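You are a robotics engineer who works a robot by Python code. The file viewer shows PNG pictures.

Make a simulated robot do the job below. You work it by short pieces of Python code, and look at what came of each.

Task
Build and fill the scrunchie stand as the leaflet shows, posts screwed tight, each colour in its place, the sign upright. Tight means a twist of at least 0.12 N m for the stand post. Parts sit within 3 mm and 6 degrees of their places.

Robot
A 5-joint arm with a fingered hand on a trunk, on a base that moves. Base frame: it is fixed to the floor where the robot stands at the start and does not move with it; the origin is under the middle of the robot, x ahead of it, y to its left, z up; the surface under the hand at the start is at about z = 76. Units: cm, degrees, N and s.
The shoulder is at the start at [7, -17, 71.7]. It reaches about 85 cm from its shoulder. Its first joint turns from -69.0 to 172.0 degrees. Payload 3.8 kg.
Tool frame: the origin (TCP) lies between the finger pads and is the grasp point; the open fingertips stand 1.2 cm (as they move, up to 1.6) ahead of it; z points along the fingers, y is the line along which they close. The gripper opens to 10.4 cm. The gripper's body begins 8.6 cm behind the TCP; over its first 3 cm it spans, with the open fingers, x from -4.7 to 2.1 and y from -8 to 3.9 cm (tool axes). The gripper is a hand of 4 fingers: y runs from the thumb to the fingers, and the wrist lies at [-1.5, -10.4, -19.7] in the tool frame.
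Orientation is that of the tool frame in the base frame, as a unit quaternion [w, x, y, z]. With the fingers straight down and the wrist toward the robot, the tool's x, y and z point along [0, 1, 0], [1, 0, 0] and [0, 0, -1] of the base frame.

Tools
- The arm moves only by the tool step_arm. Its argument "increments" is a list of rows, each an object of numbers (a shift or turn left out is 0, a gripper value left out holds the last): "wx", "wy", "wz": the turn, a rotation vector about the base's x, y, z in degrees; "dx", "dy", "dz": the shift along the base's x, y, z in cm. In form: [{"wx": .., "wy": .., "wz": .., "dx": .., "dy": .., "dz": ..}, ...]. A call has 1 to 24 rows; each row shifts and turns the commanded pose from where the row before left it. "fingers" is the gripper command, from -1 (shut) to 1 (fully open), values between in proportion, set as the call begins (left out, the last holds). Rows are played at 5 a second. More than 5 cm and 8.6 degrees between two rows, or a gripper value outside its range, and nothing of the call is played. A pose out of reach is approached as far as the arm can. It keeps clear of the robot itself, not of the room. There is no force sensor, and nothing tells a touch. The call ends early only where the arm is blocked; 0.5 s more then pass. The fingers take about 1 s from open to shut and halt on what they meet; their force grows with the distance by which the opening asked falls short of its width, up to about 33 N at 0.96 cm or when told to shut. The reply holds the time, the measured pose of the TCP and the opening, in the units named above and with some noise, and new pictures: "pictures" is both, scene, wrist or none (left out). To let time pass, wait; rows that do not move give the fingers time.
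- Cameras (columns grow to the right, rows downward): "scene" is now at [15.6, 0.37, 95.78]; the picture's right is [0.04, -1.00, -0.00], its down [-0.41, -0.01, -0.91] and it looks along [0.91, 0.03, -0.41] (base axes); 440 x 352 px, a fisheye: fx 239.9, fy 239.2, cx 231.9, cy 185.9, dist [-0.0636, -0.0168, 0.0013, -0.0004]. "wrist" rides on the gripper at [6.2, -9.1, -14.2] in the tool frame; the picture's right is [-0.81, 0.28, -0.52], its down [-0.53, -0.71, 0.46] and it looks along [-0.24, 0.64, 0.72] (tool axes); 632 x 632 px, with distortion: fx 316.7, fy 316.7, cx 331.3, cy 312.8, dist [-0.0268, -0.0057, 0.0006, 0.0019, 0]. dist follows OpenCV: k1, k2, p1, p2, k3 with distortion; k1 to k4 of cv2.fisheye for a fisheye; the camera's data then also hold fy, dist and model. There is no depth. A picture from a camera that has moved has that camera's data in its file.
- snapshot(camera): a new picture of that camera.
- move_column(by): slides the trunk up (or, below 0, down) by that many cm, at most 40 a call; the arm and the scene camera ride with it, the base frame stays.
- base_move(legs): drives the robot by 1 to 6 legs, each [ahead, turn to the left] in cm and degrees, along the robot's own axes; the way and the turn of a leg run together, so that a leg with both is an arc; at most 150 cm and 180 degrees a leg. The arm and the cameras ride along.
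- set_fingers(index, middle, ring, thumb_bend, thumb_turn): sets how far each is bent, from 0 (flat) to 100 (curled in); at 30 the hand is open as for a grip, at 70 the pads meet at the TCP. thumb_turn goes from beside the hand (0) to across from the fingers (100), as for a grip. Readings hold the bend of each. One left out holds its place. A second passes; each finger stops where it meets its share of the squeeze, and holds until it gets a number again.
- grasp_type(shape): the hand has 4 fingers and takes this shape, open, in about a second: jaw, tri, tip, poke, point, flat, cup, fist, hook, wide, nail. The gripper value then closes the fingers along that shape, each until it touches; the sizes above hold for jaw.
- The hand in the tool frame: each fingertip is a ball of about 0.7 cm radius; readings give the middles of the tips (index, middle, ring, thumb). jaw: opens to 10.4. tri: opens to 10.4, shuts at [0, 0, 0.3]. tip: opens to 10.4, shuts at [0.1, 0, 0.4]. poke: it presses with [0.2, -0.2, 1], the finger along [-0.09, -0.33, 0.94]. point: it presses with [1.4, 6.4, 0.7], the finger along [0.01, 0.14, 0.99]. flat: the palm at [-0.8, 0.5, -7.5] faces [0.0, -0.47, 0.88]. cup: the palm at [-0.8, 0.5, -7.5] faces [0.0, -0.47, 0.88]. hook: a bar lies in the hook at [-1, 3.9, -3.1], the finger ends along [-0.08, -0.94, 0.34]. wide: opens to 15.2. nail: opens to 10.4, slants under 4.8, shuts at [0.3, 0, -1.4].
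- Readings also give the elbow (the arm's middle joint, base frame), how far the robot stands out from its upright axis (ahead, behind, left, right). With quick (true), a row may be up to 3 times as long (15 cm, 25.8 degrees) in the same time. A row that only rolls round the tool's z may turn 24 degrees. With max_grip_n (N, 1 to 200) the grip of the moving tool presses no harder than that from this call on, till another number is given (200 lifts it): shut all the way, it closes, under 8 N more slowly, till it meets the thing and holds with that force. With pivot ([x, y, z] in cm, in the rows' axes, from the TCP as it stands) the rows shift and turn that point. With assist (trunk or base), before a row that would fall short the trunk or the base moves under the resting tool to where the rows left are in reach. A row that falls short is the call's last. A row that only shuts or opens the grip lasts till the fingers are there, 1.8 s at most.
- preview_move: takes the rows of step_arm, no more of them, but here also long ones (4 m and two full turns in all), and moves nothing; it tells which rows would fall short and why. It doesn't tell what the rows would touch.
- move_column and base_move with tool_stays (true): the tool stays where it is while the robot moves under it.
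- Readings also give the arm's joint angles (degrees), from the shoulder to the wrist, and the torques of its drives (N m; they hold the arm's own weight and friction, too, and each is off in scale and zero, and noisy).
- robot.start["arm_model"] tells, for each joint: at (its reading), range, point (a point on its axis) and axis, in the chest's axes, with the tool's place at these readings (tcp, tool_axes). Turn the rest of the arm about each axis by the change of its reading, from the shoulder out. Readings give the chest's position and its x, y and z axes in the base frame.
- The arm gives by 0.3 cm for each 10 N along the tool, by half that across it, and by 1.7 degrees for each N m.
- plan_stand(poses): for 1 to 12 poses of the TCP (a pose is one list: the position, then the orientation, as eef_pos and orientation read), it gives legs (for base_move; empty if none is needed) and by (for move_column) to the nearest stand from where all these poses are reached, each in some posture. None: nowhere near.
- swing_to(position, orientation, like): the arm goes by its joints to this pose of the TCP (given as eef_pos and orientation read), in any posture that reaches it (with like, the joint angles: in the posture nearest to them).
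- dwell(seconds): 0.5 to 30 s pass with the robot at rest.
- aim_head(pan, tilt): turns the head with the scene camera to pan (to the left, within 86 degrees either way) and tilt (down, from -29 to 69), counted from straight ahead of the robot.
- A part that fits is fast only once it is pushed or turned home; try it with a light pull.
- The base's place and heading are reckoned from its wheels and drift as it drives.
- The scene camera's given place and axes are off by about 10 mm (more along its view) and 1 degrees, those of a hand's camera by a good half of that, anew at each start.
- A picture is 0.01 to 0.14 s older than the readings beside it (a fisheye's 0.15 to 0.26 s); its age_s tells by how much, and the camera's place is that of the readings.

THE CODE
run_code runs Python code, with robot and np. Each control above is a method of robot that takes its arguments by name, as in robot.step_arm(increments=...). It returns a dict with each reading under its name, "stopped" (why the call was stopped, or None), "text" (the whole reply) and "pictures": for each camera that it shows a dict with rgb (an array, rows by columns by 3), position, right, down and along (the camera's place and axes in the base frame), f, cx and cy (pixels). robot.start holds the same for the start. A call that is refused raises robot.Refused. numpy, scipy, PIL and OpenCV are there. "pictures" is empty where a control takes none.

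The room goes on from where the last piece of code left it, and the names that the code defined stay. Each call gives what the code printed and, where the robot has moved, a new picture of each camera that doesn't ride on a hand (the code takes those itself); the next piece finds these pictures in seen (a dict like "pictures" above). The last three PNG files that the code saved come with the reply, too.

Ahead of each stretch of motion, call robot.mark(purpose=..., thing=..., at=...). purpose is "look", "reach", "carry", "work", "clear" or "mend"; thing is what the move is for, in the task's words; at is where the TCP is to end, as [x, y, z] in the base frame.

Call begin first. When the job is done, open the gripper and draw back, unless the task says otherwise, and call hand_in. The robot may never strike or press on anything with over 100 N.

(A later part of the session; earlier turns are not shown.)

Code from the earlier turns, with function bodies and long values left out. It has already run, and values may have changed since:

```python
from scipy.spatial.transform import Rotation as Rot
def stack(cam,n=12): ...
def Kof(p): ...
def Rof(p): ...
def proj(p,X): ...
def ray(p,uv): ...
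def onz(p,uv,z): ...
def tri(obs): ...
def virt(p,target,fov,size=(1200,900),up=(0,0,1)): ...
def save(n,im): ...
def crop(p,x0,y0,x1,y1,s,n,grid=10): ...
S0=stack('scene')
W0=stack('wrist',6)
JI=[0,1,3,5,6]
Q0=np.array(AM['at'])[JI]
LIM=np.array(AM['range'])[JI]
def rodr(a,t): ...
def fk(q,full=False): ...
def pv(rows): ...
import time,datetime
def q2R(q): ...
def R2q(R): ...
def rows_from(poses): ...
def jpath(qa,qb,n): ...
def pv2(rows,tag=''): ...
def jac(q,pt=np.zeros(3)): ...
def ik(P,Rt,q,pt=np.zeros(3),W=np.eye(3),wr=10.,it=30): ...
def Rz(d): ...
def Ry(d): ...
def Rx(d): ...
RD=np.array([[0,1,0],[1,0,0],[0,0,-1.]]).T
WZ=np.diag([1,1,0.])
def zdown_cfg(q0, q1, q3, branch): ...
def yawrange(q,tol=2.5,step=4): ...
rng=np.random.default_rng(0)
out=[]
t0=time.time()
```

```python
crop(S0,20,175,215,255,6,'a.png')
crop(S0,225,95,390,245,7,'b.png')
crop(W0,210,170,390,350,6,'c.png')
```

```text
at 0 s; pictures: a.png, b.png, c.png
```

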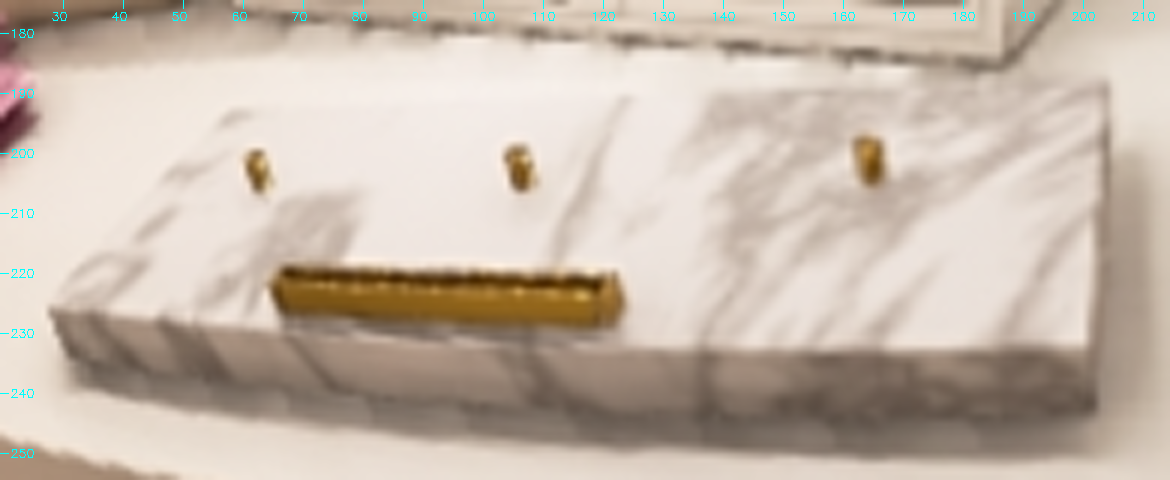

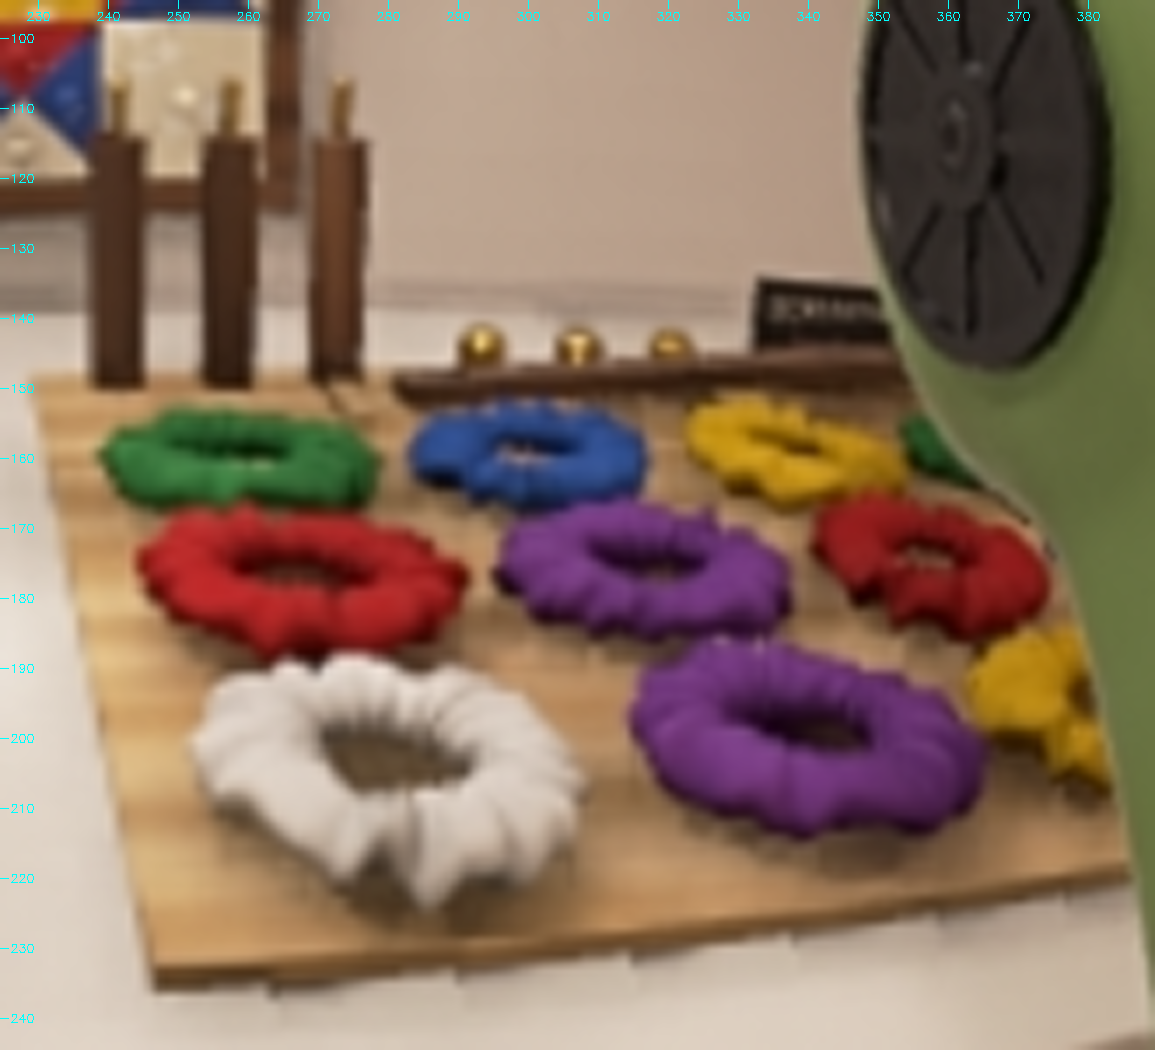

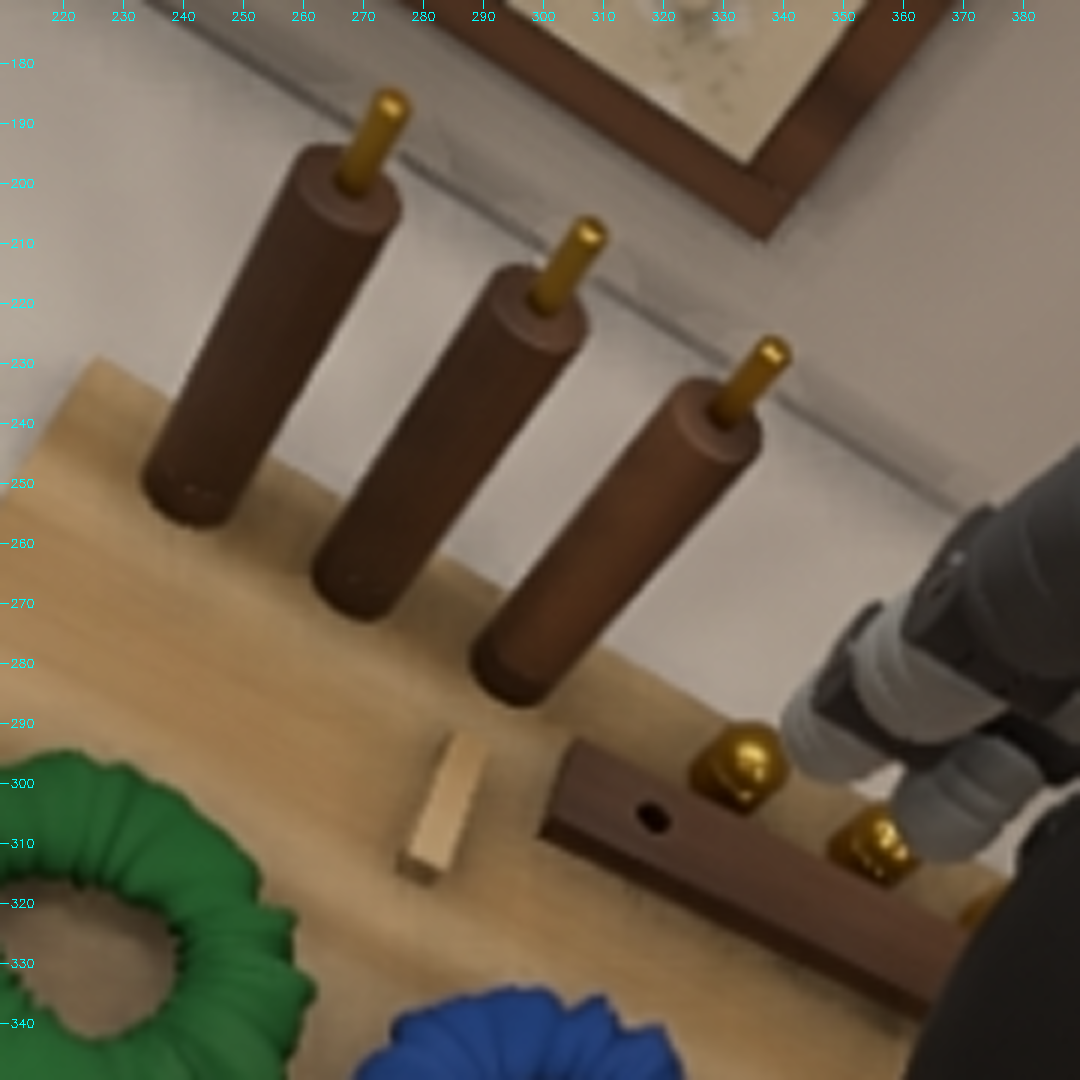

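```python
pairs={'pin1':((241.5,106.5),(274.5,186.5)),'pin2':((257.5,106),(307.6,208)),'pin3':((273.5,105.8),(338,228.3)),
'sh1':((241.3,114),(267.5,200.5)),'sh2':((257.2,114),(299.2,220.8)),'sh3':((273.2,114),(329.2,239.5)),
'bot1':((241.3,149.3),(241,250.5)),'bot3':((272.6,148.3),(295,280.5)),
'boardFL':((246.3,233.2),(7,591)),'boardBL':((228.7,147.8),(225.7,229)),'marbleBR':((204,188),(24,400)),
'knob1':((293.3,144),(332.8,297.5)),'knob2':((307,144.2),(355,310)),'leafTR':((202.5,59),(188,18)),'leafBR':((187,185),(25,337))}
for k,(a,b) in pairs.items():
    X,e=tri([(S0,np.array(a)),(W0,np.array(b))]); print(k,X.round(2),e)
print('studs',onz(S0,[[62.8,205.5],[106.3,205],[164.8,204]],78).round(1))
print('marble',onz(S0,[[28,226.5],[201.5,232.7],[204,188],[58,193]],78).round(1), onz(S0,[[202,243]],76).round(1))
print('table edge',onz(S0,[[10,243],[100,261],[200,267],[300,259],[380,246]],76).round(1))
sc={'G1':(222,330),'B1':(299,366),'R1':(182,412),'P1':(276,447),'R2':(354,478),'G2':(422,424),'B2':(419,499),'W1':(121,538),'P2':(243,563),'Y2':(340,587),'W2':(417,598)}
for k,v in sc.items(): print(k,onz(W0,v,77.8).round(1))
# reach map, z-down
import collections
M=collections.defaultdict(list); t0=time.time()
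while time.time()-t0<40:
    q=zdown_cfg(rng.uniform(-60,165),rng.uniform(-22,100),rng.uniform(8,140),rng.choice([-1,1]))
    if q is None: continue
    P,R=fk(q)
    if P[2]>20 or P[2]<-60: continue
    M[(int(round(P[0]/5)),int(round(P[1]/5)))].append(P[2])
print('     '+' '.join('%8d'%(5*j) for j in range(3,-17,-1)))
for i in range(16,2,-1):
    print('%4d '%(5*i)+' '.join(('%4d%4d'%(min(M[i,j]),max(M[i,j])) if M.get((i,j)) else '    .   ') for j in range(3,-17,-1)))
```

```text
pin1 [ 8.109e+01 -8.000e-02  8.983e+01] [array([0.8, 0.2]), array([-1.5, -1.5])]
pin2 [81.12 -4.44 90.09] [array([0.8, 0.1]), array([-1.5, -1.4])]
pin3 [81.04 -8.73 90.36] [array([0.5, 0. ]), array([-0.8, -0.7])]
sh1 [80.99 -0.09 87.72] [array([1. , 0.2]), array([-1.7, -1.7])]
sh2 [81.21 -4.43 87.81] [array([0.9, 0.1]), array([-1.6, -1.5])]
sh3 [81.43 -8.79 87.98] [array([0.6, 0. ]), array([-1. , -0.8])]
bot1 [81.26 -0.1  77.51] [array([0.6, 0.1]), array([-1. , -0.9])]
bot3 [81.81 -8.94 77.89] [array([0.1, 0. ]), array([-0.1, -0.1])]
boardFL [42.49 -0.9  76.46] [array([1.9, 0.2]), array([-3.4, -1.8])]
boardBL [83.28  3.5  77.33] [array([0.9, 0.2]), array([-1.4, -1.3])]
marbleBR [53.79  6.45 77.94] [array([1.4, 0.4]), array([-3.3, -1.7])]
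knob1 [ 81.74 -14.92  79.44] [array([-0.1,  0. ]), array([0.1, 0.1])]
knob2 [ 82.13 -19.09  79.48] [array([-0.5,  0. ]), array([0.8, 0.6])]
leafTR [ 73.22   8.93 102.42] [array([2.1, 1.2]), array([ -6.7, -10.8])]
leafBR [58.53 10.71 76.34] [array([1.1, 0.4]), array([-2.6, -1.5])]
studs [[44.8 33.1 78. ]
 [46.2 22.8 78. ]
 [47.5 12.2 78. ]]
marble [[36.3 37.  78. ]
 [40.2  5.1 78. ]
 [53.8  6.7 78. ]
 [49.8 39.2 78. ]] [[40.6  5.3 76. ]]
table edge [[ 32.   42.2  76. ]
 [ 34.7  18.4  76. ]
 [ 35.9   4.9  76. ]
 [ 37.4  -7.3  76. ]
 [ 38.6 -20.5  76. ]]
G1 [[68.7 -4.1 77.8]]
B1 [[ 69.8 -14.6  77.8]]
R1 [[58.7 -5.2 77.8]]
P1 [[ 59.7 -15.7  77.8]]
R2 [[ 60.5 -26.2  77.8]]
G2 [[ 71.9 -35.7  77.8]]
B2 [[ 61.8 -36.4  77.8]]
W1 [[48.  -6.3 77.8]]
P2 [[ 49.4 -16.7  77.8]]
Y2 [[ 50.3 -27.3  77.8]]
W2 [[ 51.8 -37.6  77.8]]
           15       10        5        0       -5      -10      -15      -20      -25      -30      -35      -40      -45      -50      -55      -60      -65      -70      -75      -80
  80     .        .        .     -29 -10  -32  -6  -35  -3  -36  -3  -35  -4  -36  -3  -33  -7  -28 -13     .        .        .        .        .        .        .        .        .   
  75     .     -36   0  -41   1  -45   5  -45   7  -47   8  -48   9  -48   8  -45   6  -45   5  -42   2  -40   0  -32  -4  -28 -16     .        .        .        .        .        .   
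  70  -42 -30  -48   9  -50  12  -54  13  -54  16  -55  17  -57  16  -55  17  -55  15  -54  14  -52  12  -50  10  -48   6  -41   1  -34  -3  -19 -19     .        .        .        .   
  65  -51 -42  -54  15  -57  18  -58  19  -59  19  -59  19  -59  19  -59  19  -59  19  -59  19  -59  19  -58  16  -55  13  -50   9  -47   5  -38  -2  -27 -11     .        .        .   
  60  -55 -52  -59  18  -59  19  -59  19  -59 -18  -59 -18  -58 -17  -59 -17  -59 -16  -59 -15  -59  19  -59  19  -59  17  -58  16  -54  12  -48   5  -39   1  -30 -11     .        .   
  55  -59 -59  -59 -54  -59 -34  -59 -20  -59 -23  -59 -23  -59 -22  -59 -22  -59 -24  -59 -23  -59 -22  -59 -21  -59  19  -59  19  -58  15  -54  10  -49   6  -39   0  -26 -12     .   
  50     .     -58 -58  -59 -42  -59 -26  -59 -27  -59 -26  -59 -26  -58 -26  -59 -26  -59 -27  -58 -27  -59 -27  -59 -29  -59  19  -59  17  -58  14  -53  10  -47   4  -40  -3  -19 -19
  45     .        .     -59 -48  -57 -30  -59 -29  -59 -28  -59 -29  -59 -29  -59 -30  -59 -30  -59 -32  -59 -33  -59 -33  -58  18  -59  14  -59  14  -58  12  -51   8  -43   2  -29  -5
  40     .        .     -59 -53  -59 -48  -59 -30  -59 -30  -59 -32  -59 -33  -59 -33  -59 -32  -59 -34  -59 -37  -59 -38  -58 -41  -59 -40  -59 -38  -59  11  -57   9  -48   6  -37   0
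  35     .        .     -59 -56  -58 -52  -59 -36  -59 -39  -59 -39  -59 -39  -59 -39  -59 -34  -59 -36  -59 -40  -59 -42  -59 -41  -59 -40  -59 -34  -56   8  -59  10  -45   6  -42   2
  30     .        .     -58 -58  -59 -58  -59 -46  -59 -42  -59 -43  -59 -44  -59 -38  -59 -40  -59 -39  -59 -40  -59 -43  -59 -44  -59 -42  -59 -35  -59 -28  -57   8  -41   8  -36   4
  25     .        .        .     -59 -58  -59 -50  -58 -45  -59 -46  -59 -45  -59 -41  -59 -42  -59 -40  -59 -41  -59 -45  -59 -47  -59 -45  -53 -41  -52 -33  -48 -18  -45   7  -39   5
  20     .        .        .     -59 -57  -59 -57  -59 -46  -59 -47  -59 -46  -59 -44  -59 -47  -59 -42  -59 -42  -59 -45  -59 -50  -59 -50  -59 -46  -55 -40  -52 -21  -47   6  -42   5
  15     .        .        .     -59 -57  -59 -58  -59 -50  -59  19  -59   1  -59  18  -59 -53  -59 -45  -59 -43  -59 -46  -59 -51  -59 -52  -59 -50  -59 -43  -56 -24  -51 -26  -45   6
at 0 s; pictures: none, as the robot has not moved
```

```python
def stroke(P,psis,tau=0,q=None,wr=3):
    # tool orientation: yaw psi, z-down tilted by tau about tool y
    res=[]; i0=len(psis)//2
    q0=np.array([-28,41,108,-84,104.]) if q is None else q
    for order in (range(i0,len(psis)),range(i0-1,-1,-1)):
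        qq=q0.copy()
        for i in order:
            qq,ep,er=ik(np.array(P,float),Rz(psis[i])@RD@Ry(tau),qq,W=np.diag([1,1,3.]),wr=wr,it=15)
            res.append((psis[i],np.hypot(er[0],er[1]),ep,qq.copy()))
            if i==i0: q0=qq.copy()
    res.sort(key=lambda x:x[0]); return res
def best_range(res,tol):
    b=(0,0,0); s=None
    for psi,t,ep,q in res:
        if t<tol and ep<0.08:
            s=psi if s is None else s
            if psi-s>b[0]: b=(psi-s,s,psi)
        else: s=None
    return b
psis=list(range(-150,31,6))
for D in (46,49,51.5,55.7,60):
    o=[]
    for b in np.arange(-62,-51,1.5):
        for z in np.arange(-60,-42,3):
            P=[D*np.cos(np.radians(b)),D*np.sin(np.radians(b)),z]
            res=stroke(P,psis); o.append((best_range(res,1.5),best_range(res,2.5),b,z))
    o.sort(key=lambda x:-x[0][0]-x[1][0]); print(D,o[:3])
```

```text
46 [((30, -30, 0), (72, -42, 30), np.float64(-53.0), np.int64(-48)), ((42, -102, -60), (48, -102, -54), np.float64(-59.0), np.int64(-45)), ((42, -96, -54), (48, -96, -48), np.float64(-57.5), np.int64(-45))]
49 [((78, -60, 18), (90, -66, 24), np.float64(-53.0), np.int64(-48)), ((72, -108, -36), (78, -108, -30), np.float64(-56.0), np.int64(-48)), ((60, -108, -48), (72, -108, -36), np.float64(-57.5), np.int64(-48))]
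51.5 [((126, -120, 6), (132, -126, 6), np.float64(-57.5), np.int64(-51)), ((60, -72, -12), (114, -120, -6), np.float64(-56.0), np.int64(-51)), ((54, -108, -54), (102, -108, -6), np.float64(-54.5), np.int64(-48))]
55.7 [((78, -114, -36), (96, -126, -30), np.float64(-60.5), np.int64(-57)), ((78, -108, -30), (90, -114, -24), np.float64(-62.0), np.int64(-57)), ((66, -90, -24), (90, -108, -18), np.float64(-60.5), np.int64(-54))]
60 [((72, -126, -54), (84, -132, -48), np.float64(-60.5), np.int64(-60)), ((66, -132, -66), (84, -138, -54), np.float64(-57.5), np.int64(-57)), ((60, -114, -54), (78, -126, -48), np.float64(-62.0), np.int64(-60))]
at 0 s; pictures: none, as the robot has not moved
```

```python
robot.mark(purpose='look',thing='room for the base beside the table',at=[58.9,-10.6,98.2])
r=robot.aim_head(pan=10,tilt=69); print(r['text'])
S1=stack('scene',6); print({k:v for k,v in S1.items() if 'rgb' not in k})
crop(S1,0,0,440,352,3,'a.png',20)
```

```text
t: 1.5
eef_pos: [58.94, -10.63, 98.15]
orientation: [0.0, 0.707, 0.707, 0.001]
finger_gap: 10.36
shape: jaw
bend: [30.0, 30.0, 30.0, 30.0, 97.0]
fingertips: [[0.58, 5.81, 0.25], [-1.13, 5.92, 0.43], [-2.76, 5.9, 0.01], [0.04, -5.89, 0.16]]
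joint angles: [127.0, -4.6, 0.0, 24.2, 0.0, -114.2, 4.5]
joint torques: [14.76, 1.04, -1.33, 5.33, -0.08, 0.55, 0.23]
elbow: [32.17, -14.32, 94.5]
trunk travel left (down, up): [-17.0, 77.0]
robot x, y, heading: [0.3, 0.39, -0.2]
stands out: [66.5, 27.2, 30.9, 30.9]
chest position: [0.01, 0.06, 71.65]
chest axes: [[1.0, 0.0, -0.0001], [0.0, 1.0, 0.0001], [0.0001, -0.0001, 1.0]]
head pan, tilt: [9.9, 68.7]
{'position': array([11.06,  1.05, 88.95]), 'right': array([ 1.720e-01, -9.851e-01, -1.000e-04]), 'down': array([-0.9178, -0.1602, -0.3634]), 'along': array([ 0.358 ,  0.0626, -0.9316]), 'f': 239.9, 'cx': 231.9, 'cy': 185.9, 'fy': 239.2, 'dist': array([-0.0636, -0.0168,  0.0013, -0.0004]), 'model': 'fisheye', 'age_s': 0.201}
at 2 s; pictures: scene, a.png
```

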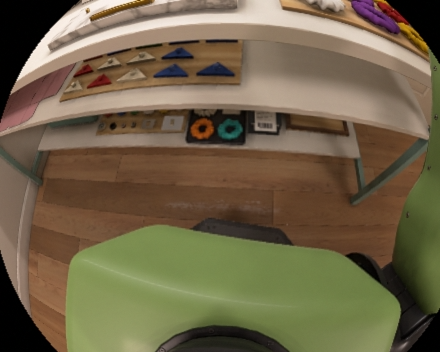

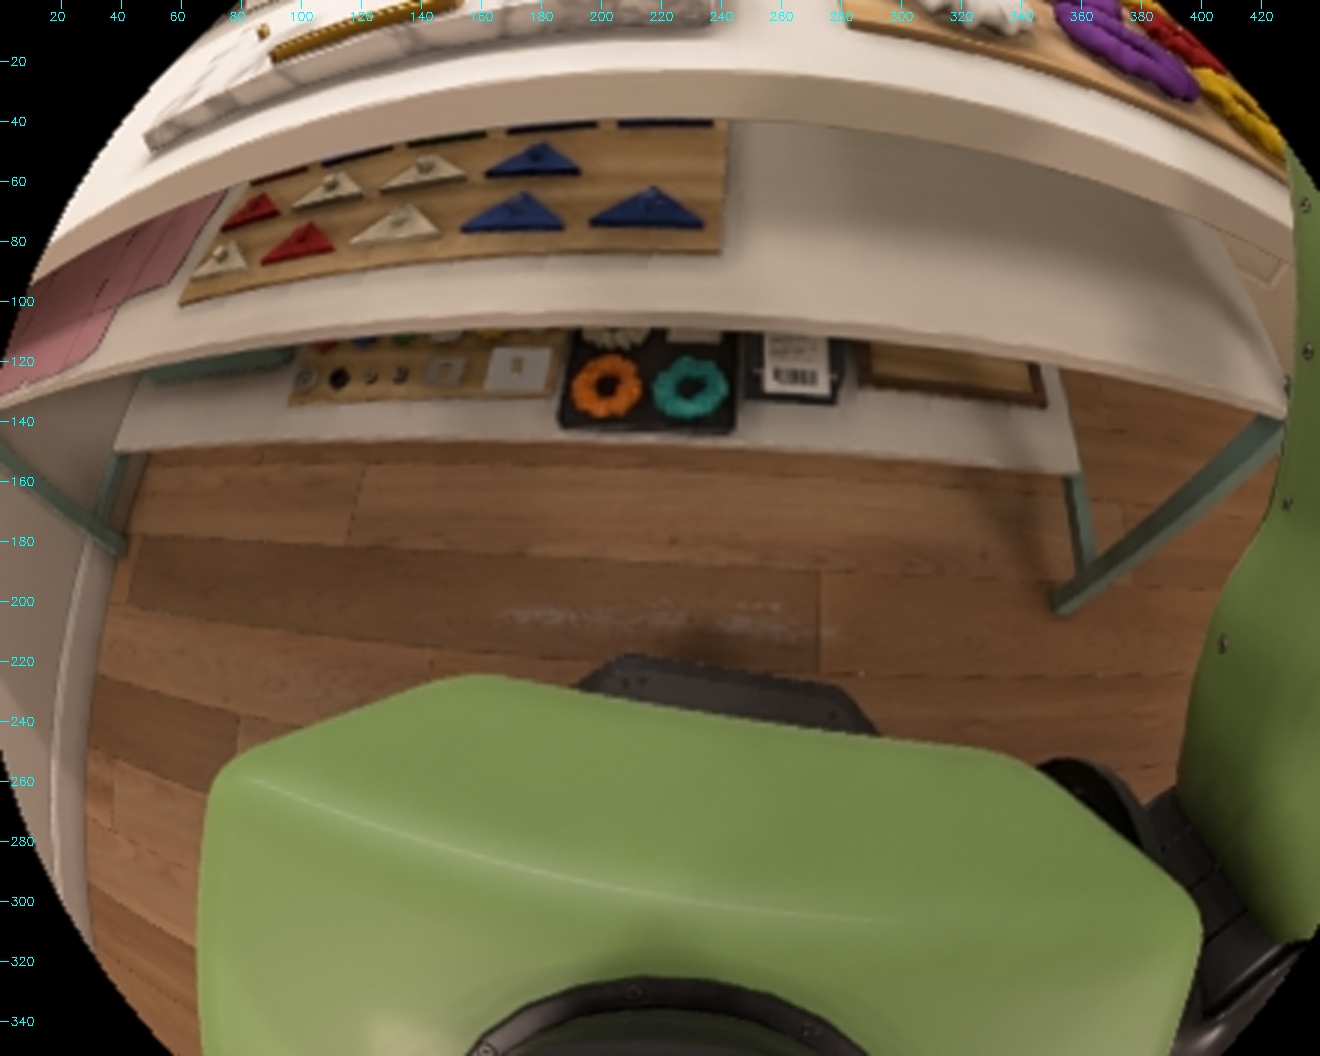

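```python
for z in (10,20,30): print('base edge',z,onz(S1,[[207,218],[280,229],[192,229],[293,245]],z).round(1))
print('legs',onz(S1,[[41,185],[352,204],[30,315],[30,180]],0).round(1))
print('low shelf',tri([(S1,np.array([358,157.5])),(S0,np.array([344,326.]))]))
print('shelf board corner',tri([(S1,np.array([240,83.5])),(S0,np.array([215,303.]))]))
print('marble corner',tri([(S1,np.array([48.5,45])),(S0,np.array([28,226.5]))]))
print('board corner',tri([(S1,np.array([282,8.5])),(S0,np.array([246.5,236]))]))
print('table edge',onz(S1,[[30,70],[120,35],[220,23],[320,31],[400,57]],76).round(1))
```

```text
base edge 10 [[ 28.4  12.7  10. ]
 [ 28.7 -12.4  10. ]
 [ 23.6  16.9  10. ]
 [ 23.8 -17.7  10. ]]
base edge 20 [[ 26.2  11.2  20. ]
 [ 26.5 -10.7  20. ]
 [ 22.1  14.9  20. ]
 [ 22.2 -15.3  20. ]]
base edge 30 [[ 24.    9.7  30. ]
 [ 24.2  -9.   30. ]
 [ 20.5  12.9  30. ]
 [ 20.5 -12.9  30. ]]
legs [[ 27.4 112.3   0. ]
 [ 45.9 -45.4   0. ]
 [-52.3 106.5   0. ]
 [ 28.1 127.2   0. ]]
low shelf (array([ 58.05278322, -40.42940764,  17.96973907]), [array([1.8, 0.6]), array([-1.9,  0.2])])
shelf board corner (array([46.58306549,  5.31920512, 54.59633215]), [array([1.3, 0.2]), array([-1.3, -0.1])])
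marble corner (array([38.96038552, 41.86436091, 75.66508198]), [array([ 0.2, -0.1]), array([-0.1, -0. ])])
board corner (array([43.65966144, -0.51975655, 75.16154463]), [array([1.4, 0.3]), array([-1.4, -0.1])])
table edge [[ 31.1  39.5  76. ]
 [ 33.2  18.7  76. ]
 [ 34.6   6.5  76. ]
 [ 36.8  -4.8  76. ]
 [ 38.9 -17.6  76. ]]
at 2 s; pictures: none, as the robot has not moved
```

```python
def zdown_solutions(P,tau=0,n=14,seed=0):
    rg=np.random.default_rng(seed); sols=[]
    for psi in np.linspace(-180,150,n):
        q=np.array([rg.uniform(0,90),np.clip(np.degrees(np.arctan2(-(P[1]+17),P[0]-7))*0.7,-15,100),60,-80,0.]); R=Rz(psi)@RD@Ry(tau)
        q,_,_=ik(np.array(P,float),R,q,wr=5,it=15)
        for k in range(3):
            Rc=fk(q)[1]; ps=np.degrees(np.arctan2(Rc[1,1],Rc[0,1]))
            q,ep,er=ik(np.array(P,float),Rz(ps)@RD@Ry(tau),q,W=WZ,wr=20,it=15)
        Rc=fk(q)[1]; ps=np.degrees(np.arctan2(Rc[1,1],Rc[0,1]))
        if ep<0.05 and np.hypot(er[0],er[1])<0.3 and not any(np.abs(q-s[1]).max()<4 for s in sols): sols.append((ps,q))
    return sorted(sols,key=lambda s:s[0])
def to_robot(Pw,x,y,th): return Rz(-th)@(np.array(Pw,float)-[x,y,0])
for name,(x,y,th),post in (('R',(-1.1,-4.8,76.7),(81.3,-8.8)),('M',(0,0,83.7),(81.2,-4.4)),('L',(0.3,7.2,87.7),(81.1,-.1)),('60',(0,0,60),(81.1,-.1)),('45',(0,0,45),(81.1,-.1))):
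    for zr in (-45,-40,-35,-30,-20,-10):
        P=to_robot([post[0],post[1],zr],x,y,th)
        print(name,P.round(0),[(round(s[0]+th),s[1].round(0).tolist()) for s in zdown_solutions(P)])
```

```text
R [ 15. -81. -45.] []
R [ 15. -81. -40.] [(31, [-57.0, 79.0, 35.0, 29.0, 117.0])]
R [ 15. -81. -35.] []
R [ 15. -81. -30.] [(-83, [51.0, 71.0, 6.0, -84.0, 93.0])]
R [ 15. -81. -20.] [(-87, [52.0, 77.0, 22.0, -102.0, 90.0])]
R [ 15. -81. -10.] [(-75, [54.0, 82.0, 37.0, -110.0, 75.0]), (55, [124.0, 87.0, 19.0, -96.0, -69.0])]
M [  5. -81. -45.] []
M [  5. -81. -40.] []
M [  5. -81. -35.] []
M [  5. -81. -30.] []
M [  5. -81. -20.] [(-93, [53.0, 84.0, 9.0, -97.0, 93.0]), (59, [127.0, 99.0, 15.0, -90.0, -80.0])]
M [  5. -81. -10.] [(-86, [53.0, 90.0, 25.0, -109.0, 82.0]), (50, [124.0, 94.0, 30.0, -101.0, -67.0])]
L [ -4. -81. -45.] []
L [ -4. -81. -40.] []
L [ -4. -81. -35.] []
L [ -4. -81. -30.] [(47, [129.0, 111.0, 9.0, -74.0, -78.0])]
L [ -4. -81. -20.] [(49, [127.0, 105.0, 24.0, -92.0, -75.0])]
L [ -4. -81. -10.] [(-88, [53.0, 96.0, 15.0, -102.0, 81.0]), (37, [122.0, 101.0, 38.0, -100.0, -59.0])]
60 [ 40. -70. -45.] [(-52, [34.0, 46.0, 32.0, -71.0, 83.0])]
60 [ 40. -70. -40.] [(-60, [37.0, 48.0, 38.0, -84.0, 87.0])]
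60 [ 40. -70. -35.] [(-65, [39.0, 51.0, 43.0, -93.0, 88.0]), (36, [-59.0, 104.0, 57.0, 18.0, 124.0])]
60 [ 40. -70. -30.] [(-66, [41.0, 53.0, 48.0, -101.0, 86.0])]
60 [ 40. -70. -20.] [(-60, [47.0, 58.0, 58.0, -110.0, 75.0])]
60 [ 40. -70. -10.] [(-44, [56.0, 61.0, 65.0, -113.0, 54.0])]
45 [ 57. -57. -45.] [(-19, [37.0, 34.0, 43.0, -59.0, 48.0])]
45 [ 57. -57. -40.] [(-23, [37.0, 36.0, 53.0, -70.0, 51.0])]
45 [ 57. -57. -35.] [(-26, [39.0, 37.0, 59.0, -80.0, 52.0])]
45 [ 57. -57. -30.] [(-28, [42.0, 39.0, 63.0, -87.0, 51.0])]
45 [ 57. -57. -20.] [(-26, [51.0, 41.0, 68.0, -98.0, 43.0])]
45 [ 57. -57. -10.] [(-18, [64.0, 42.0, 67.0, -104.0, 29.0])]
at 2 s; pictures: none, as the robot has not moved
```

```python
LOG=[]
def note(r):
    global ST
    ST=r; LOG.append({k:v for k,v in r.items() if k not in('pictures','text')})
    return r
def short(r):
    print('t',r['t'],'stopped',r['stopped'],'pos',r['eef_pos'],'q',r['orientation'],'gap',r['finger_gap'],'bend',r['bend'],'\n  J',np.array(r['joint angles'])[JI],'T',np.array(r['joint torques'])[JI],'robot',r['robot x, y, heading'],'chest',r['chest position'],r['chest axes'][0])
W0['st']={k:v for k,v in robot.start.items() if k not in('pictures','text')}
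robot.mark(purpose='reach',thing='stand post',at=[81,0,86])
r=note(robot.move_column(by=40)); short(r)
r=note(robot.aim_head(pan=5,tilt=48)); short(r)
def shot(cam,n=4):
    p=stack(cam,n); p['st']=LOG[-1]; return p
S2=shot('scene',8); W1=shot('wrist')
crop(S2,0,0,440,352,3,'a.png',20); crop(W1,0,0,632,632,2,'b.png',20)
```

```text
t 6.7 stopped None pos [58.91, -10.52, 138.05] q [0.0, 0.707, 0.707, 0.001] gap 10.36 bend [30.0, 30.0, 30.0, 30.0, 97.0] 
  J [ 126.8   -4.5   24.4 -114.2    4.5] T [15.02  0.97  4.9   0.55  0.2 ] robot [0.3, 0.39, -0.2] chest [0.0, 0.03, 111.81] [1.0, 0.0, -0.0004]
t 7.9 stopped None pos [58.94, -10.68, 138.13] q [0.0, 0.707, 0.707, 0.001] gap 10.36 bend [30.0, 30.0, 30.0, 30.0, 97.0] 
  J [ 126.9   -4.5   24.3 -114.2    4.5] T [14.93  0.75  5.04  0.53  0.2 ] robot [0.3, 0.39, -0.2] chest [-0.03, 0.04, 111.82] [1.0, 0.0, 0.0]
at 8 s; pictures: scene, a.png, b.png
```

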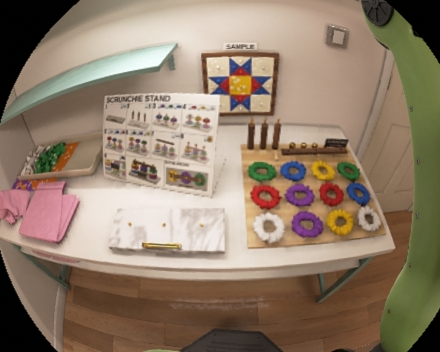

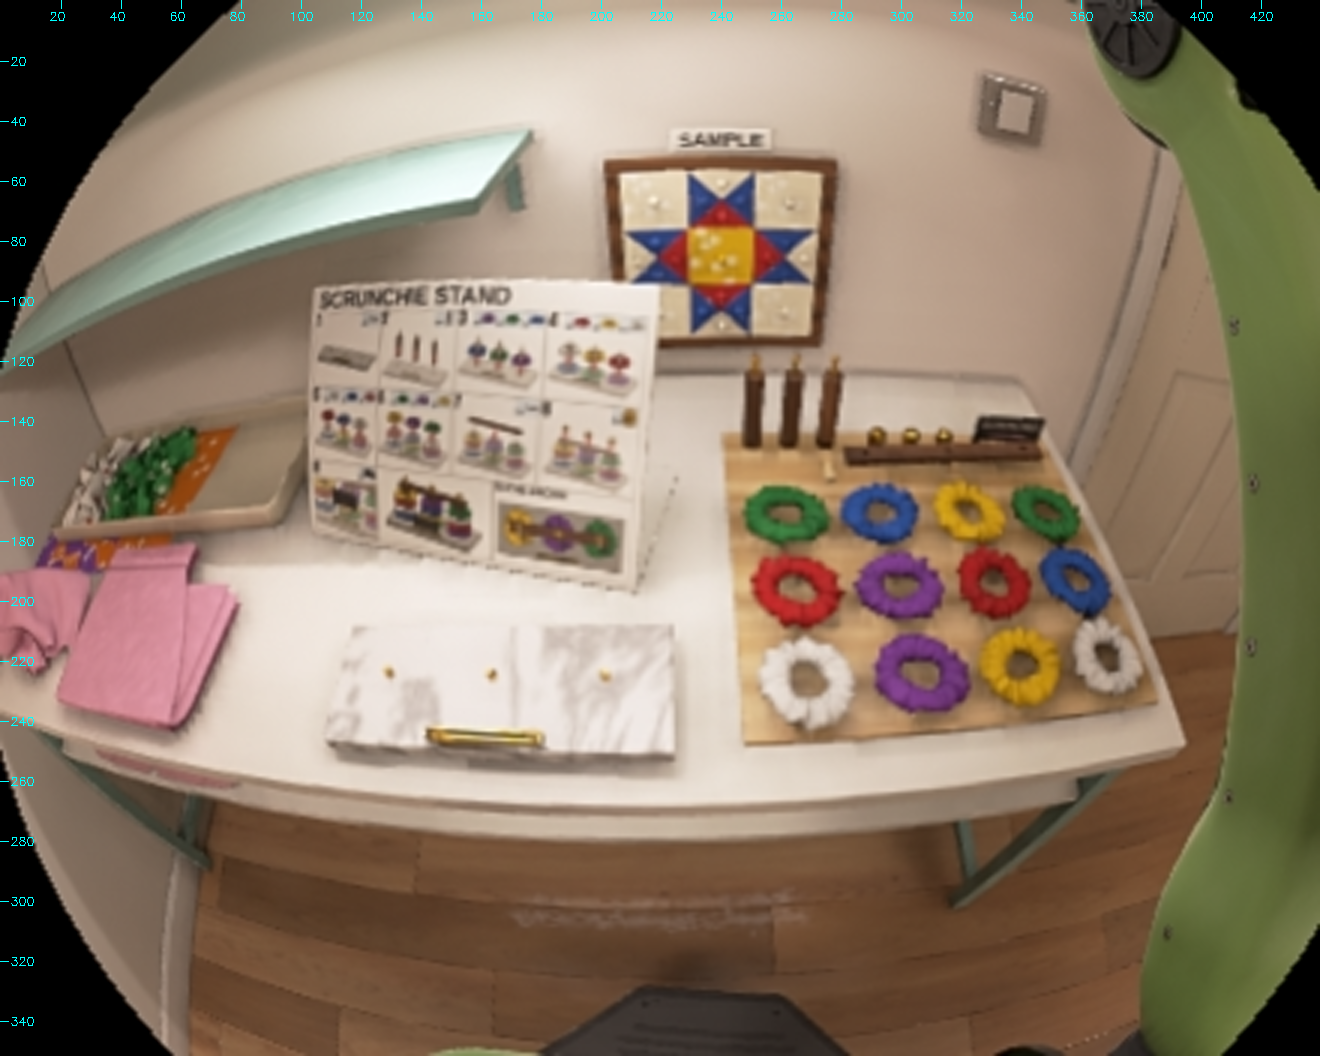

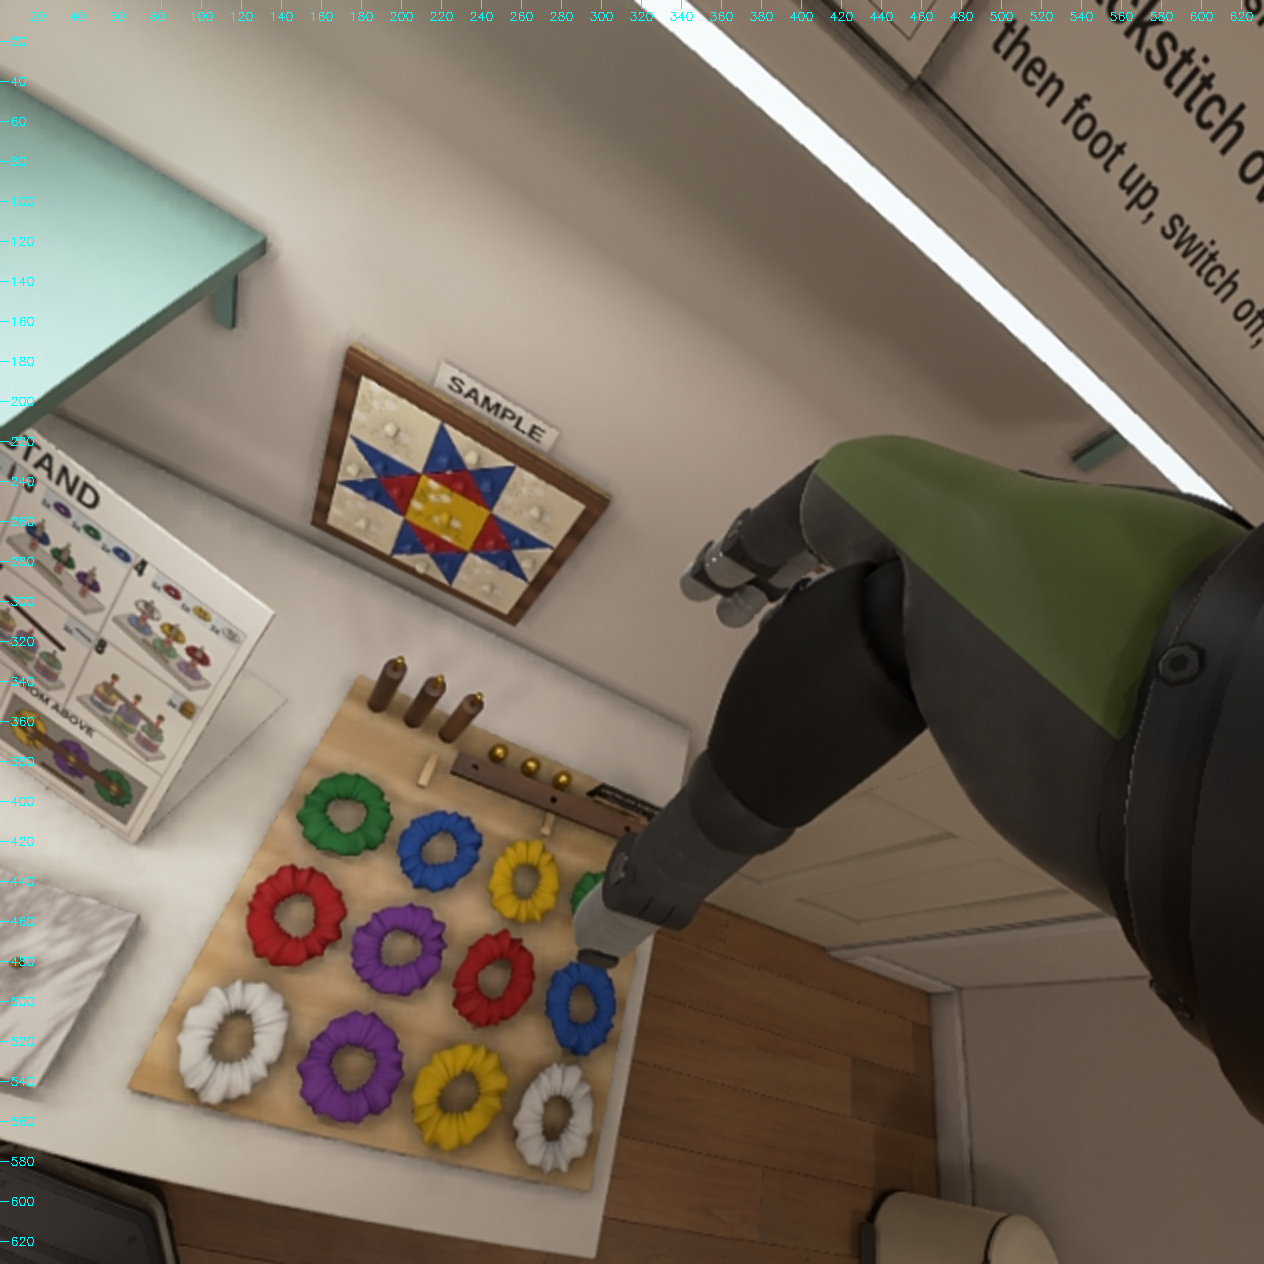

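```python
crop(W1,160,310,340,440,7,'a.png'); crop(W1,0,200,160,560,3,'b.png',20)
A=np.array
T={'leafTR':[(W0,(188,18)),(W1,(137.5,307))],'leafBR':[(W0,(25,337)),(W1,(66,421))],'leafBack':[(W0,(169.5,239)),(W1,(143,350))],
'frameTR':[(W0,(464,51)),(W1,(305.5,247.5))],'frameBR':[(W0,(338,209.5)),(W1,(258,312))],'frameBL':[(W0,(187.5,110)),(W1,(155,261))],
'boardFL':[(W0,(7,591)),(W1,(64,543))],'boardBL':[(W0,(225.7,229)),(W1,(179.5,337.5))],'marbleBR':[(W0,(24,400)),(W1,(68.5,457))],
'pin1':[(W0,(274.5,186.5)),(W1,(200,330))],'pin2':[(W0,(307.6,208)),(W1,(220,339.5))],'pin3':[(W0,(338,228.3)),(W1,(239.5,348))],
'shelfF':[(S0,(141,25)),(S2,(159,66))],'shelfB':[(S0,(163,41)),(S2,(177,43)),(W1,(133,119))],'leafTL':[(S0,(82,82)),(S2,(104.5,96))],'leafBL':[(S0,(59,176)),(S2,(103,177))],'leafTR_S':[(S0,(202.5,59)),(S2,(219,95))]}
for k,v in T.items():
    X,e=tri([(p,A(u)) for p,u in v]); print(k,X.round(2),[x.tolist() for x in e])
for uv in [(320,0),(345,0),(610,252),(400,0),(632,222),(540,230),(560,218)]:
    d=ray(W1,uv)[0]; print(uv,d.round(3),[(W1['position']+d*(x-W1['position'][0])/d[0]).round(0).tolist() for x in (75,85,100)])
```

```text
leafTR [ 73.48   8.59 102.  ] [[-1.2, -0.6], [0.5, 0.1]]
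leafBR [59.   11.42 74.1 ] [[-0.9, 0.3], [0.5, -0.2]]
leafBack [77.59  8.23 75.55] [[-1.3, -0.4], [0.8, 0.1]]
frameTR [100.23  -9.2  108.16] [[-2.1, -2.2], [1.3, 1.1]]
frameBR [99.14 -9.16 80.83] [[-0.6, -0.5], [0.4, 0.3]]
frameBL [95.86 18.3  81.08] [[-0.9, -0.4], [0.6, 0.1]]
boardFL [42.53 -1.02 76.45] [[-1.5, -1.8], [0.6, 0.8]]
boardBL [83.97  3.49 76.52] [[-0.6, -0.3], [0.4, 0.1]]
marbleBR [53.87  6.69 76.38] [[-1.4, 0.8], [0.6, -0.4]]
pin1 [81.89 -0.16 89.2 ] [[-0.3, -0.2], [0.2, 0.1]]
pin2 [82.27 -4.62 89.24] [[-0.3, -0.2], [0.2, 0.1]]
pin3 [82.94 -9.07 89.02] [[-0.4, -0.3], [0.2, 0.2]]
shelfF [ 69.07  24.01 113.67] [[0.3, -0.0], [-0.3, 0.1]]
shelfB [ 95.58  26.79 113.82] [[0.3, 0.2], [0.9, 0.1], [-2.7, -2.2]]
leafTL [ 77.81  49.76 102.57] [[-0.7, 0.2], [0.7, -0.3]]
leafBL [64.14 52.8  76.16] [[-0.2, 0.1], [0.2, -0.1]]
leafTR_S [ 72.89   9.38 102.74] [[0.0, -0.0], [-0.0, 0.0]]
(320, 0) [ 0.953  0.233 -0.195] [[75.0, 2.0, 147.0], [85.0, 4.0, 145.0], [100.0, 8.0, 142.0]]
(345, 0) [ 0.968  0.186 -0.165] [[75.0, 0.0, 148.0], [85.0, 2.0, 146.0], [100.0, 5.0, 144.0]]
(610, 252) [ 0.759 -0.639 -0.125] [[75.0, -26.0, 148.0], [85.0, -34.0, 147.0], [100.0, -47.0, 144.0]]
(400, 0) [ 0.992  0.084 -0.099] [[75.0, -2.0, 150.0], [85.0, -1.0, 149.0], [100.0, -0.0, 147.0]]
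(632, 222) [ 0.787 -0.615 -0.059] [[75.0, -24.0, 150.0], [85.0, -32.0, 150.0], [100.0, -44.0, 149.0]]
(540, 230) [ 0.826 -0.523 -0.211] [[75.0, -20.0, 146.0], [85.0, -27.0, 143.0], [100.0, -36.0, 139.0]]
(560, 218) [ 0.833 -0.529 -0.162] [[75.0, -20.0, 147.0], [85.0, -27.0, 145.0], [100.0, -36.0, 143.0]]
at 8 s; pictures: a.png, b.png
```

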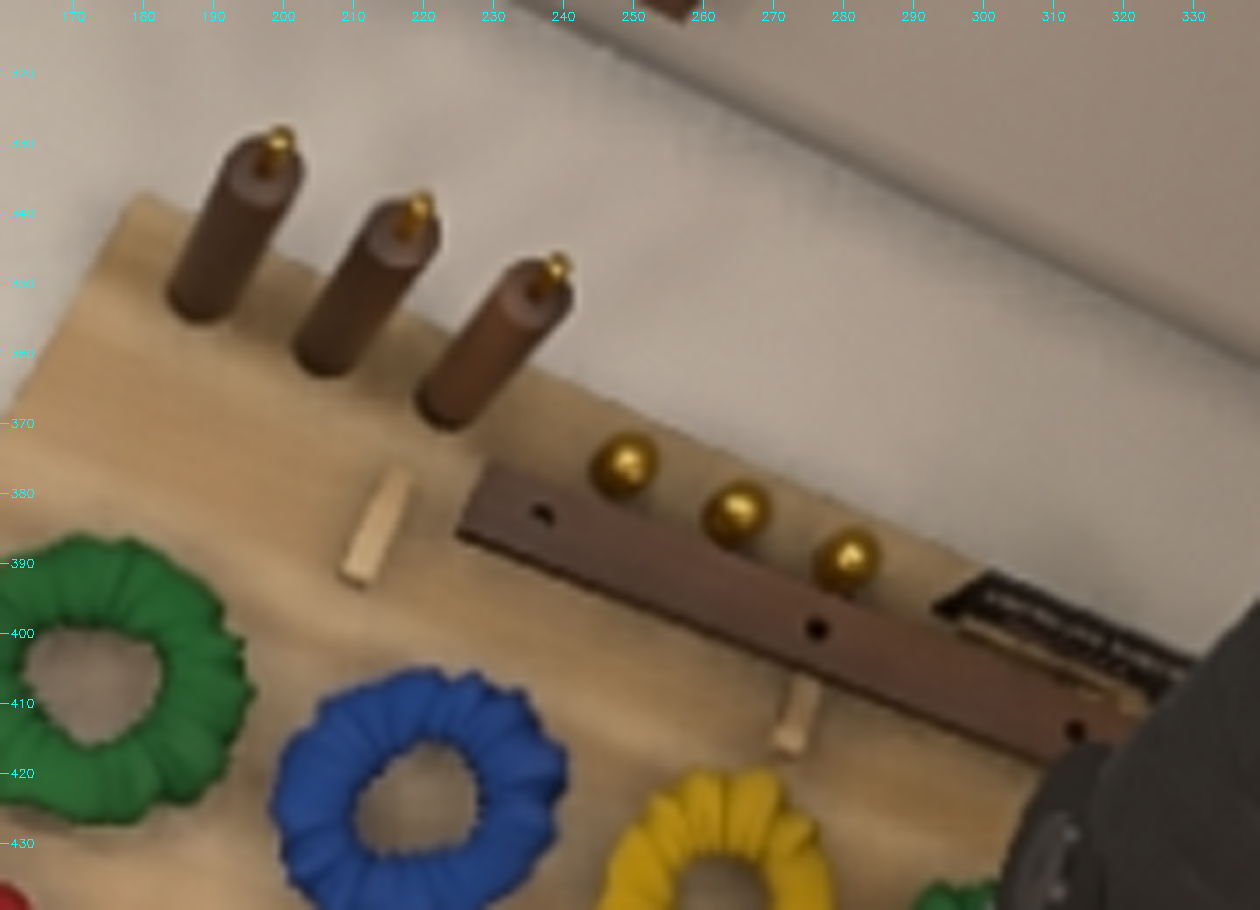

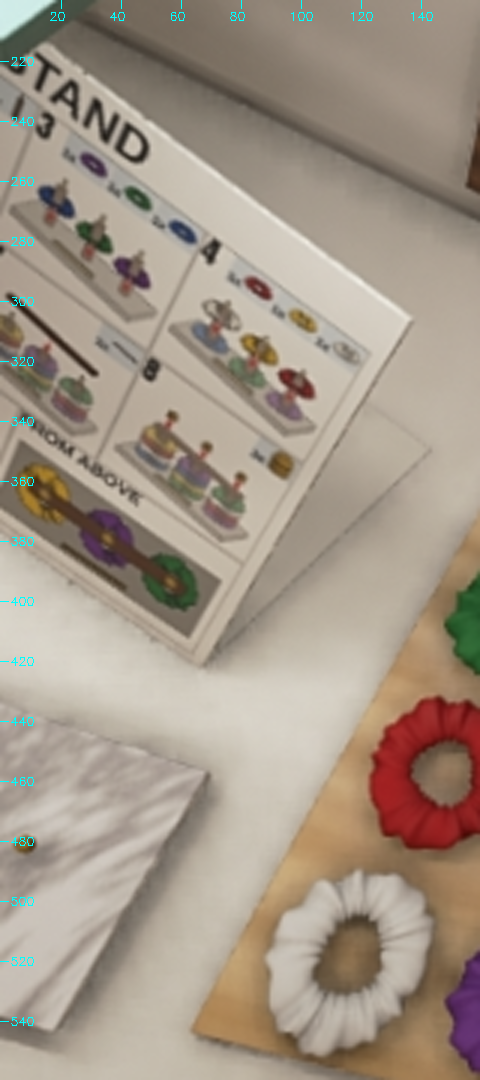

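```python
def chest(st=None):
    st=st or ST
    Rc=A(st['chest axes']).T; u,s,vt=np.linalg.svd(Rc); return A(st['chest position'],float),u@vt
def Jq(st=None): return A((st or ST)['joint angles'],float)[JI]
def tool(st=None):
    st=st or ST; return A(st['eef_pos'],float),q2R(st['orientation'])
def toolcam(p):  # tool rotation from a wrist picture's axes (finer than the quaternion)
    return Rof(p)@RCT.T
RCT=q2R(robot.start['orientation']).T@Rof(W0); PCT=q2R(robot.start['orientation']).T@(W0['position']-A(robot.start['eef_pos']))
print(PCT,RCT.round(4))
LEAF=A([[64.1,52.8,76],[58.5,10.9,76],[73.3,8.8,102.3],[77.8,50,102.5]])
def d_leaf(X):
    o=LEAF[1]; u=LEAF[0]-o; v=LEAF[2]-o
    s=np.clip((X-o)@u/(u@u),0,1); t=np.clip((X-o)@v/(v@v),0,1)
    return np.linalg.norm(X-(o+s[:,None]*u+t[:,None]*v),axis=1)
def d_box(X,lo,hi,rot=6.,org=(0,0,0)):
    Y=(X-A(org))@Rz(rot); return np.linalg.norm(np.maximum(np.maximum(A(lo)-Y,Y-A(hi)),0),axis=1)
def spheres(q,pc,Rc):
    p,R,pts,axs=fk(q,True); S=[]
    for s in np.linspace(0.3,1,4): S.append((*(pts[1]+(pts[2]-pts[1])*s),6.5))
    for s in np.linspace(0.2,1,5): S.append((*(pts[2]+(pts[3]-pts[2])*s),5.5))
    for t,rr in (([-1.5,-7,-15.3],4.5),([-1.2,-3,-10.5],4.5),([-1.2,2,-7],3.7),([6.2,-9.1,-15],3.2),([0,-4,-5],2),([-1,4.5,-3],2.8)):
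        S.append((*(p+R@A(t)),rr))
    S=A(S); S[:,:3]=S[:,:3]@Rc.T+pc; return S
def clear(q,pc,Rc):
    S=spheres(q,pc,Rc); X=S[:,:3]; r=S[:,3]
    return dict(leaf=(d_leaf(X)-r).min(),green=(d_box(X,(71,16.5,110),(100,130,114.5))-r).min(),upper=(d_box(X,(69,-70,143),(100,130,190))-r).min(),
                wall=(d_box(X,(96.5,-70,0),(120,130,190))-r).min(),table=(d_box(X,(36,-52,70),(100,130,80))-r).min())
def clear_path(qs,pc=None,Rc=None):
    if pc is None: pc,Rc=chest()
    cs=[clear(q,pc,Rc) for q in qs]; return {k:round(float(min(c[k] for c in cs)),1) for k in cs[0]}
def yaw_of(R): return float(np.degrees(np.arctan2(R[1,1],R[0,1])))
for (x,y,th) in ((6,0,0),(6,0,5),(7,0,-4),(5,-3,5)):
    for zr in (-15,-26,-35,-42):
        P=to_robot([81.8,-.15,zr],x,y,th)
        for s in zdown_solutions(P,n=8): print((x,y,th),P.round(0),round(s[0]+th),s[1].round(0),clear_path([s[1]],A([x,y,84.5-zr]),Rz(th)))
print(robot.preview_move(increments=[{'dx':0}])['text']); print(tool()[0]+A(ST['fingertips'])@tool()[1].T)
```

```text
[  6.23013027  -9.17986973 -14.23420066] [[-0.8097 -0.533  -0.2456]
 [ 0.2752 -0.7144  0.6434]
 [-0.5184  0.4533  0.7251]]
(6, 0, 0) [ 76.  -0. -15.] 16 [ 76. -12.  39. -79.  -5.] {'leaf': 2.5, 'green': 20.0, 'upper': 33.3, 'wall': 7.8, 'table': 4.7}
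(6, 0, 0) [ 76.  -0. -26.] 18 [ 66. -12.  38. -68.  -8.] {'leaf': 2.8, 'green': 20.2, 'upper': 33.3, 'wall': 7.8, 'table': 4.7}
(6, 0, 0) [ 76.  -0. -35.] 17 [ 67. -12.  19. -50.  -8.] {'leaf': 2.7, 'green': 20.1, 'upper': 32.4, 'wall': 7.8, 'table': 4.7}
(6, 0, 5) [ 75.  -7. -15.] 15 [ 72.  -7.  50. -85.  -4.] {'leaf': 2.3, 'green': 19.8, 'upper': 33.3, 'wall': 7.8, 'table': 4.7}
(6, 0, 5) [ 75.  -7. -26.] 16 [ 62.  -7.  49. -74.  -6.] {'leaf': 2.5, 'green': 19.9, 'upper': 33.3, 'wall': 7.8, 'table': 4.7}
(6, 0, 5) [ 75.  -7. -35.] 15 [ 58.  -7.  38. -59.  -6.] {'leaf': 2.4, 'green': 19.9, 'upper': 33.3, 'wall': 7.8, 'table': 4.7}
(7, 0, -4) [ 75.   5. -15.] 17 [ 77. -17.  37. -78.  -6.] {'leaf': 2.8, 'green': 20.2, 'upper': 33.3, 'wall': 7.8, 'table': 4.7}
(7, 0, -4) [ 75.   5. -26.] 19 [ 67. -16.  35. -66. -10.] {'leaf': 3.2, 'green': 20.5, 'upper': 33.3, 'wall': 7.8, 'table': 4.7}
(5, -3, 5) [ 77.  -4. -15.] 17 [ 77.  -9.  39. -79.  -4.] {'leaf': 2.7, 'green': 20.1, 'upper': 33.3, 'wall': 7.8, 'table': 4.7}
(5, -3, 5) [ 77.  -4. -26.] 18 [ 67.  -9.  37. -67.  -6.] {'leaf': 2.9, 'green': 20.3, 'upper': 33.3, 'wall': 7.8, 'table': 4.7}
(5, -3, 5) [ 77.  -4. -35.] 17 [ 68.  -9.  16. -48.  -5.] {'leaf': 2.8, 'green': 20.2, 'upper': 32.1, 'wall': 7.8, 'table': 4.7}
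every row is in reach
fingertips at the last pose, as now bent (base frame): [[64.7, -10.0, 137.8], [64.8, -11.7, 137.7], [64.8, -13.4, 138.1], [53.0, -10.6, 137.9]]
[[ 64.75034721 -10.09965279 137.88903868]
 [ 64.86060341 -11.80939659 137.70677596]
 [ 64.840011   -13.439989   138.12444132]
 [ 53.05023216 -10.63976784 137.96172593]]
at 8 s; pictures: scene
```

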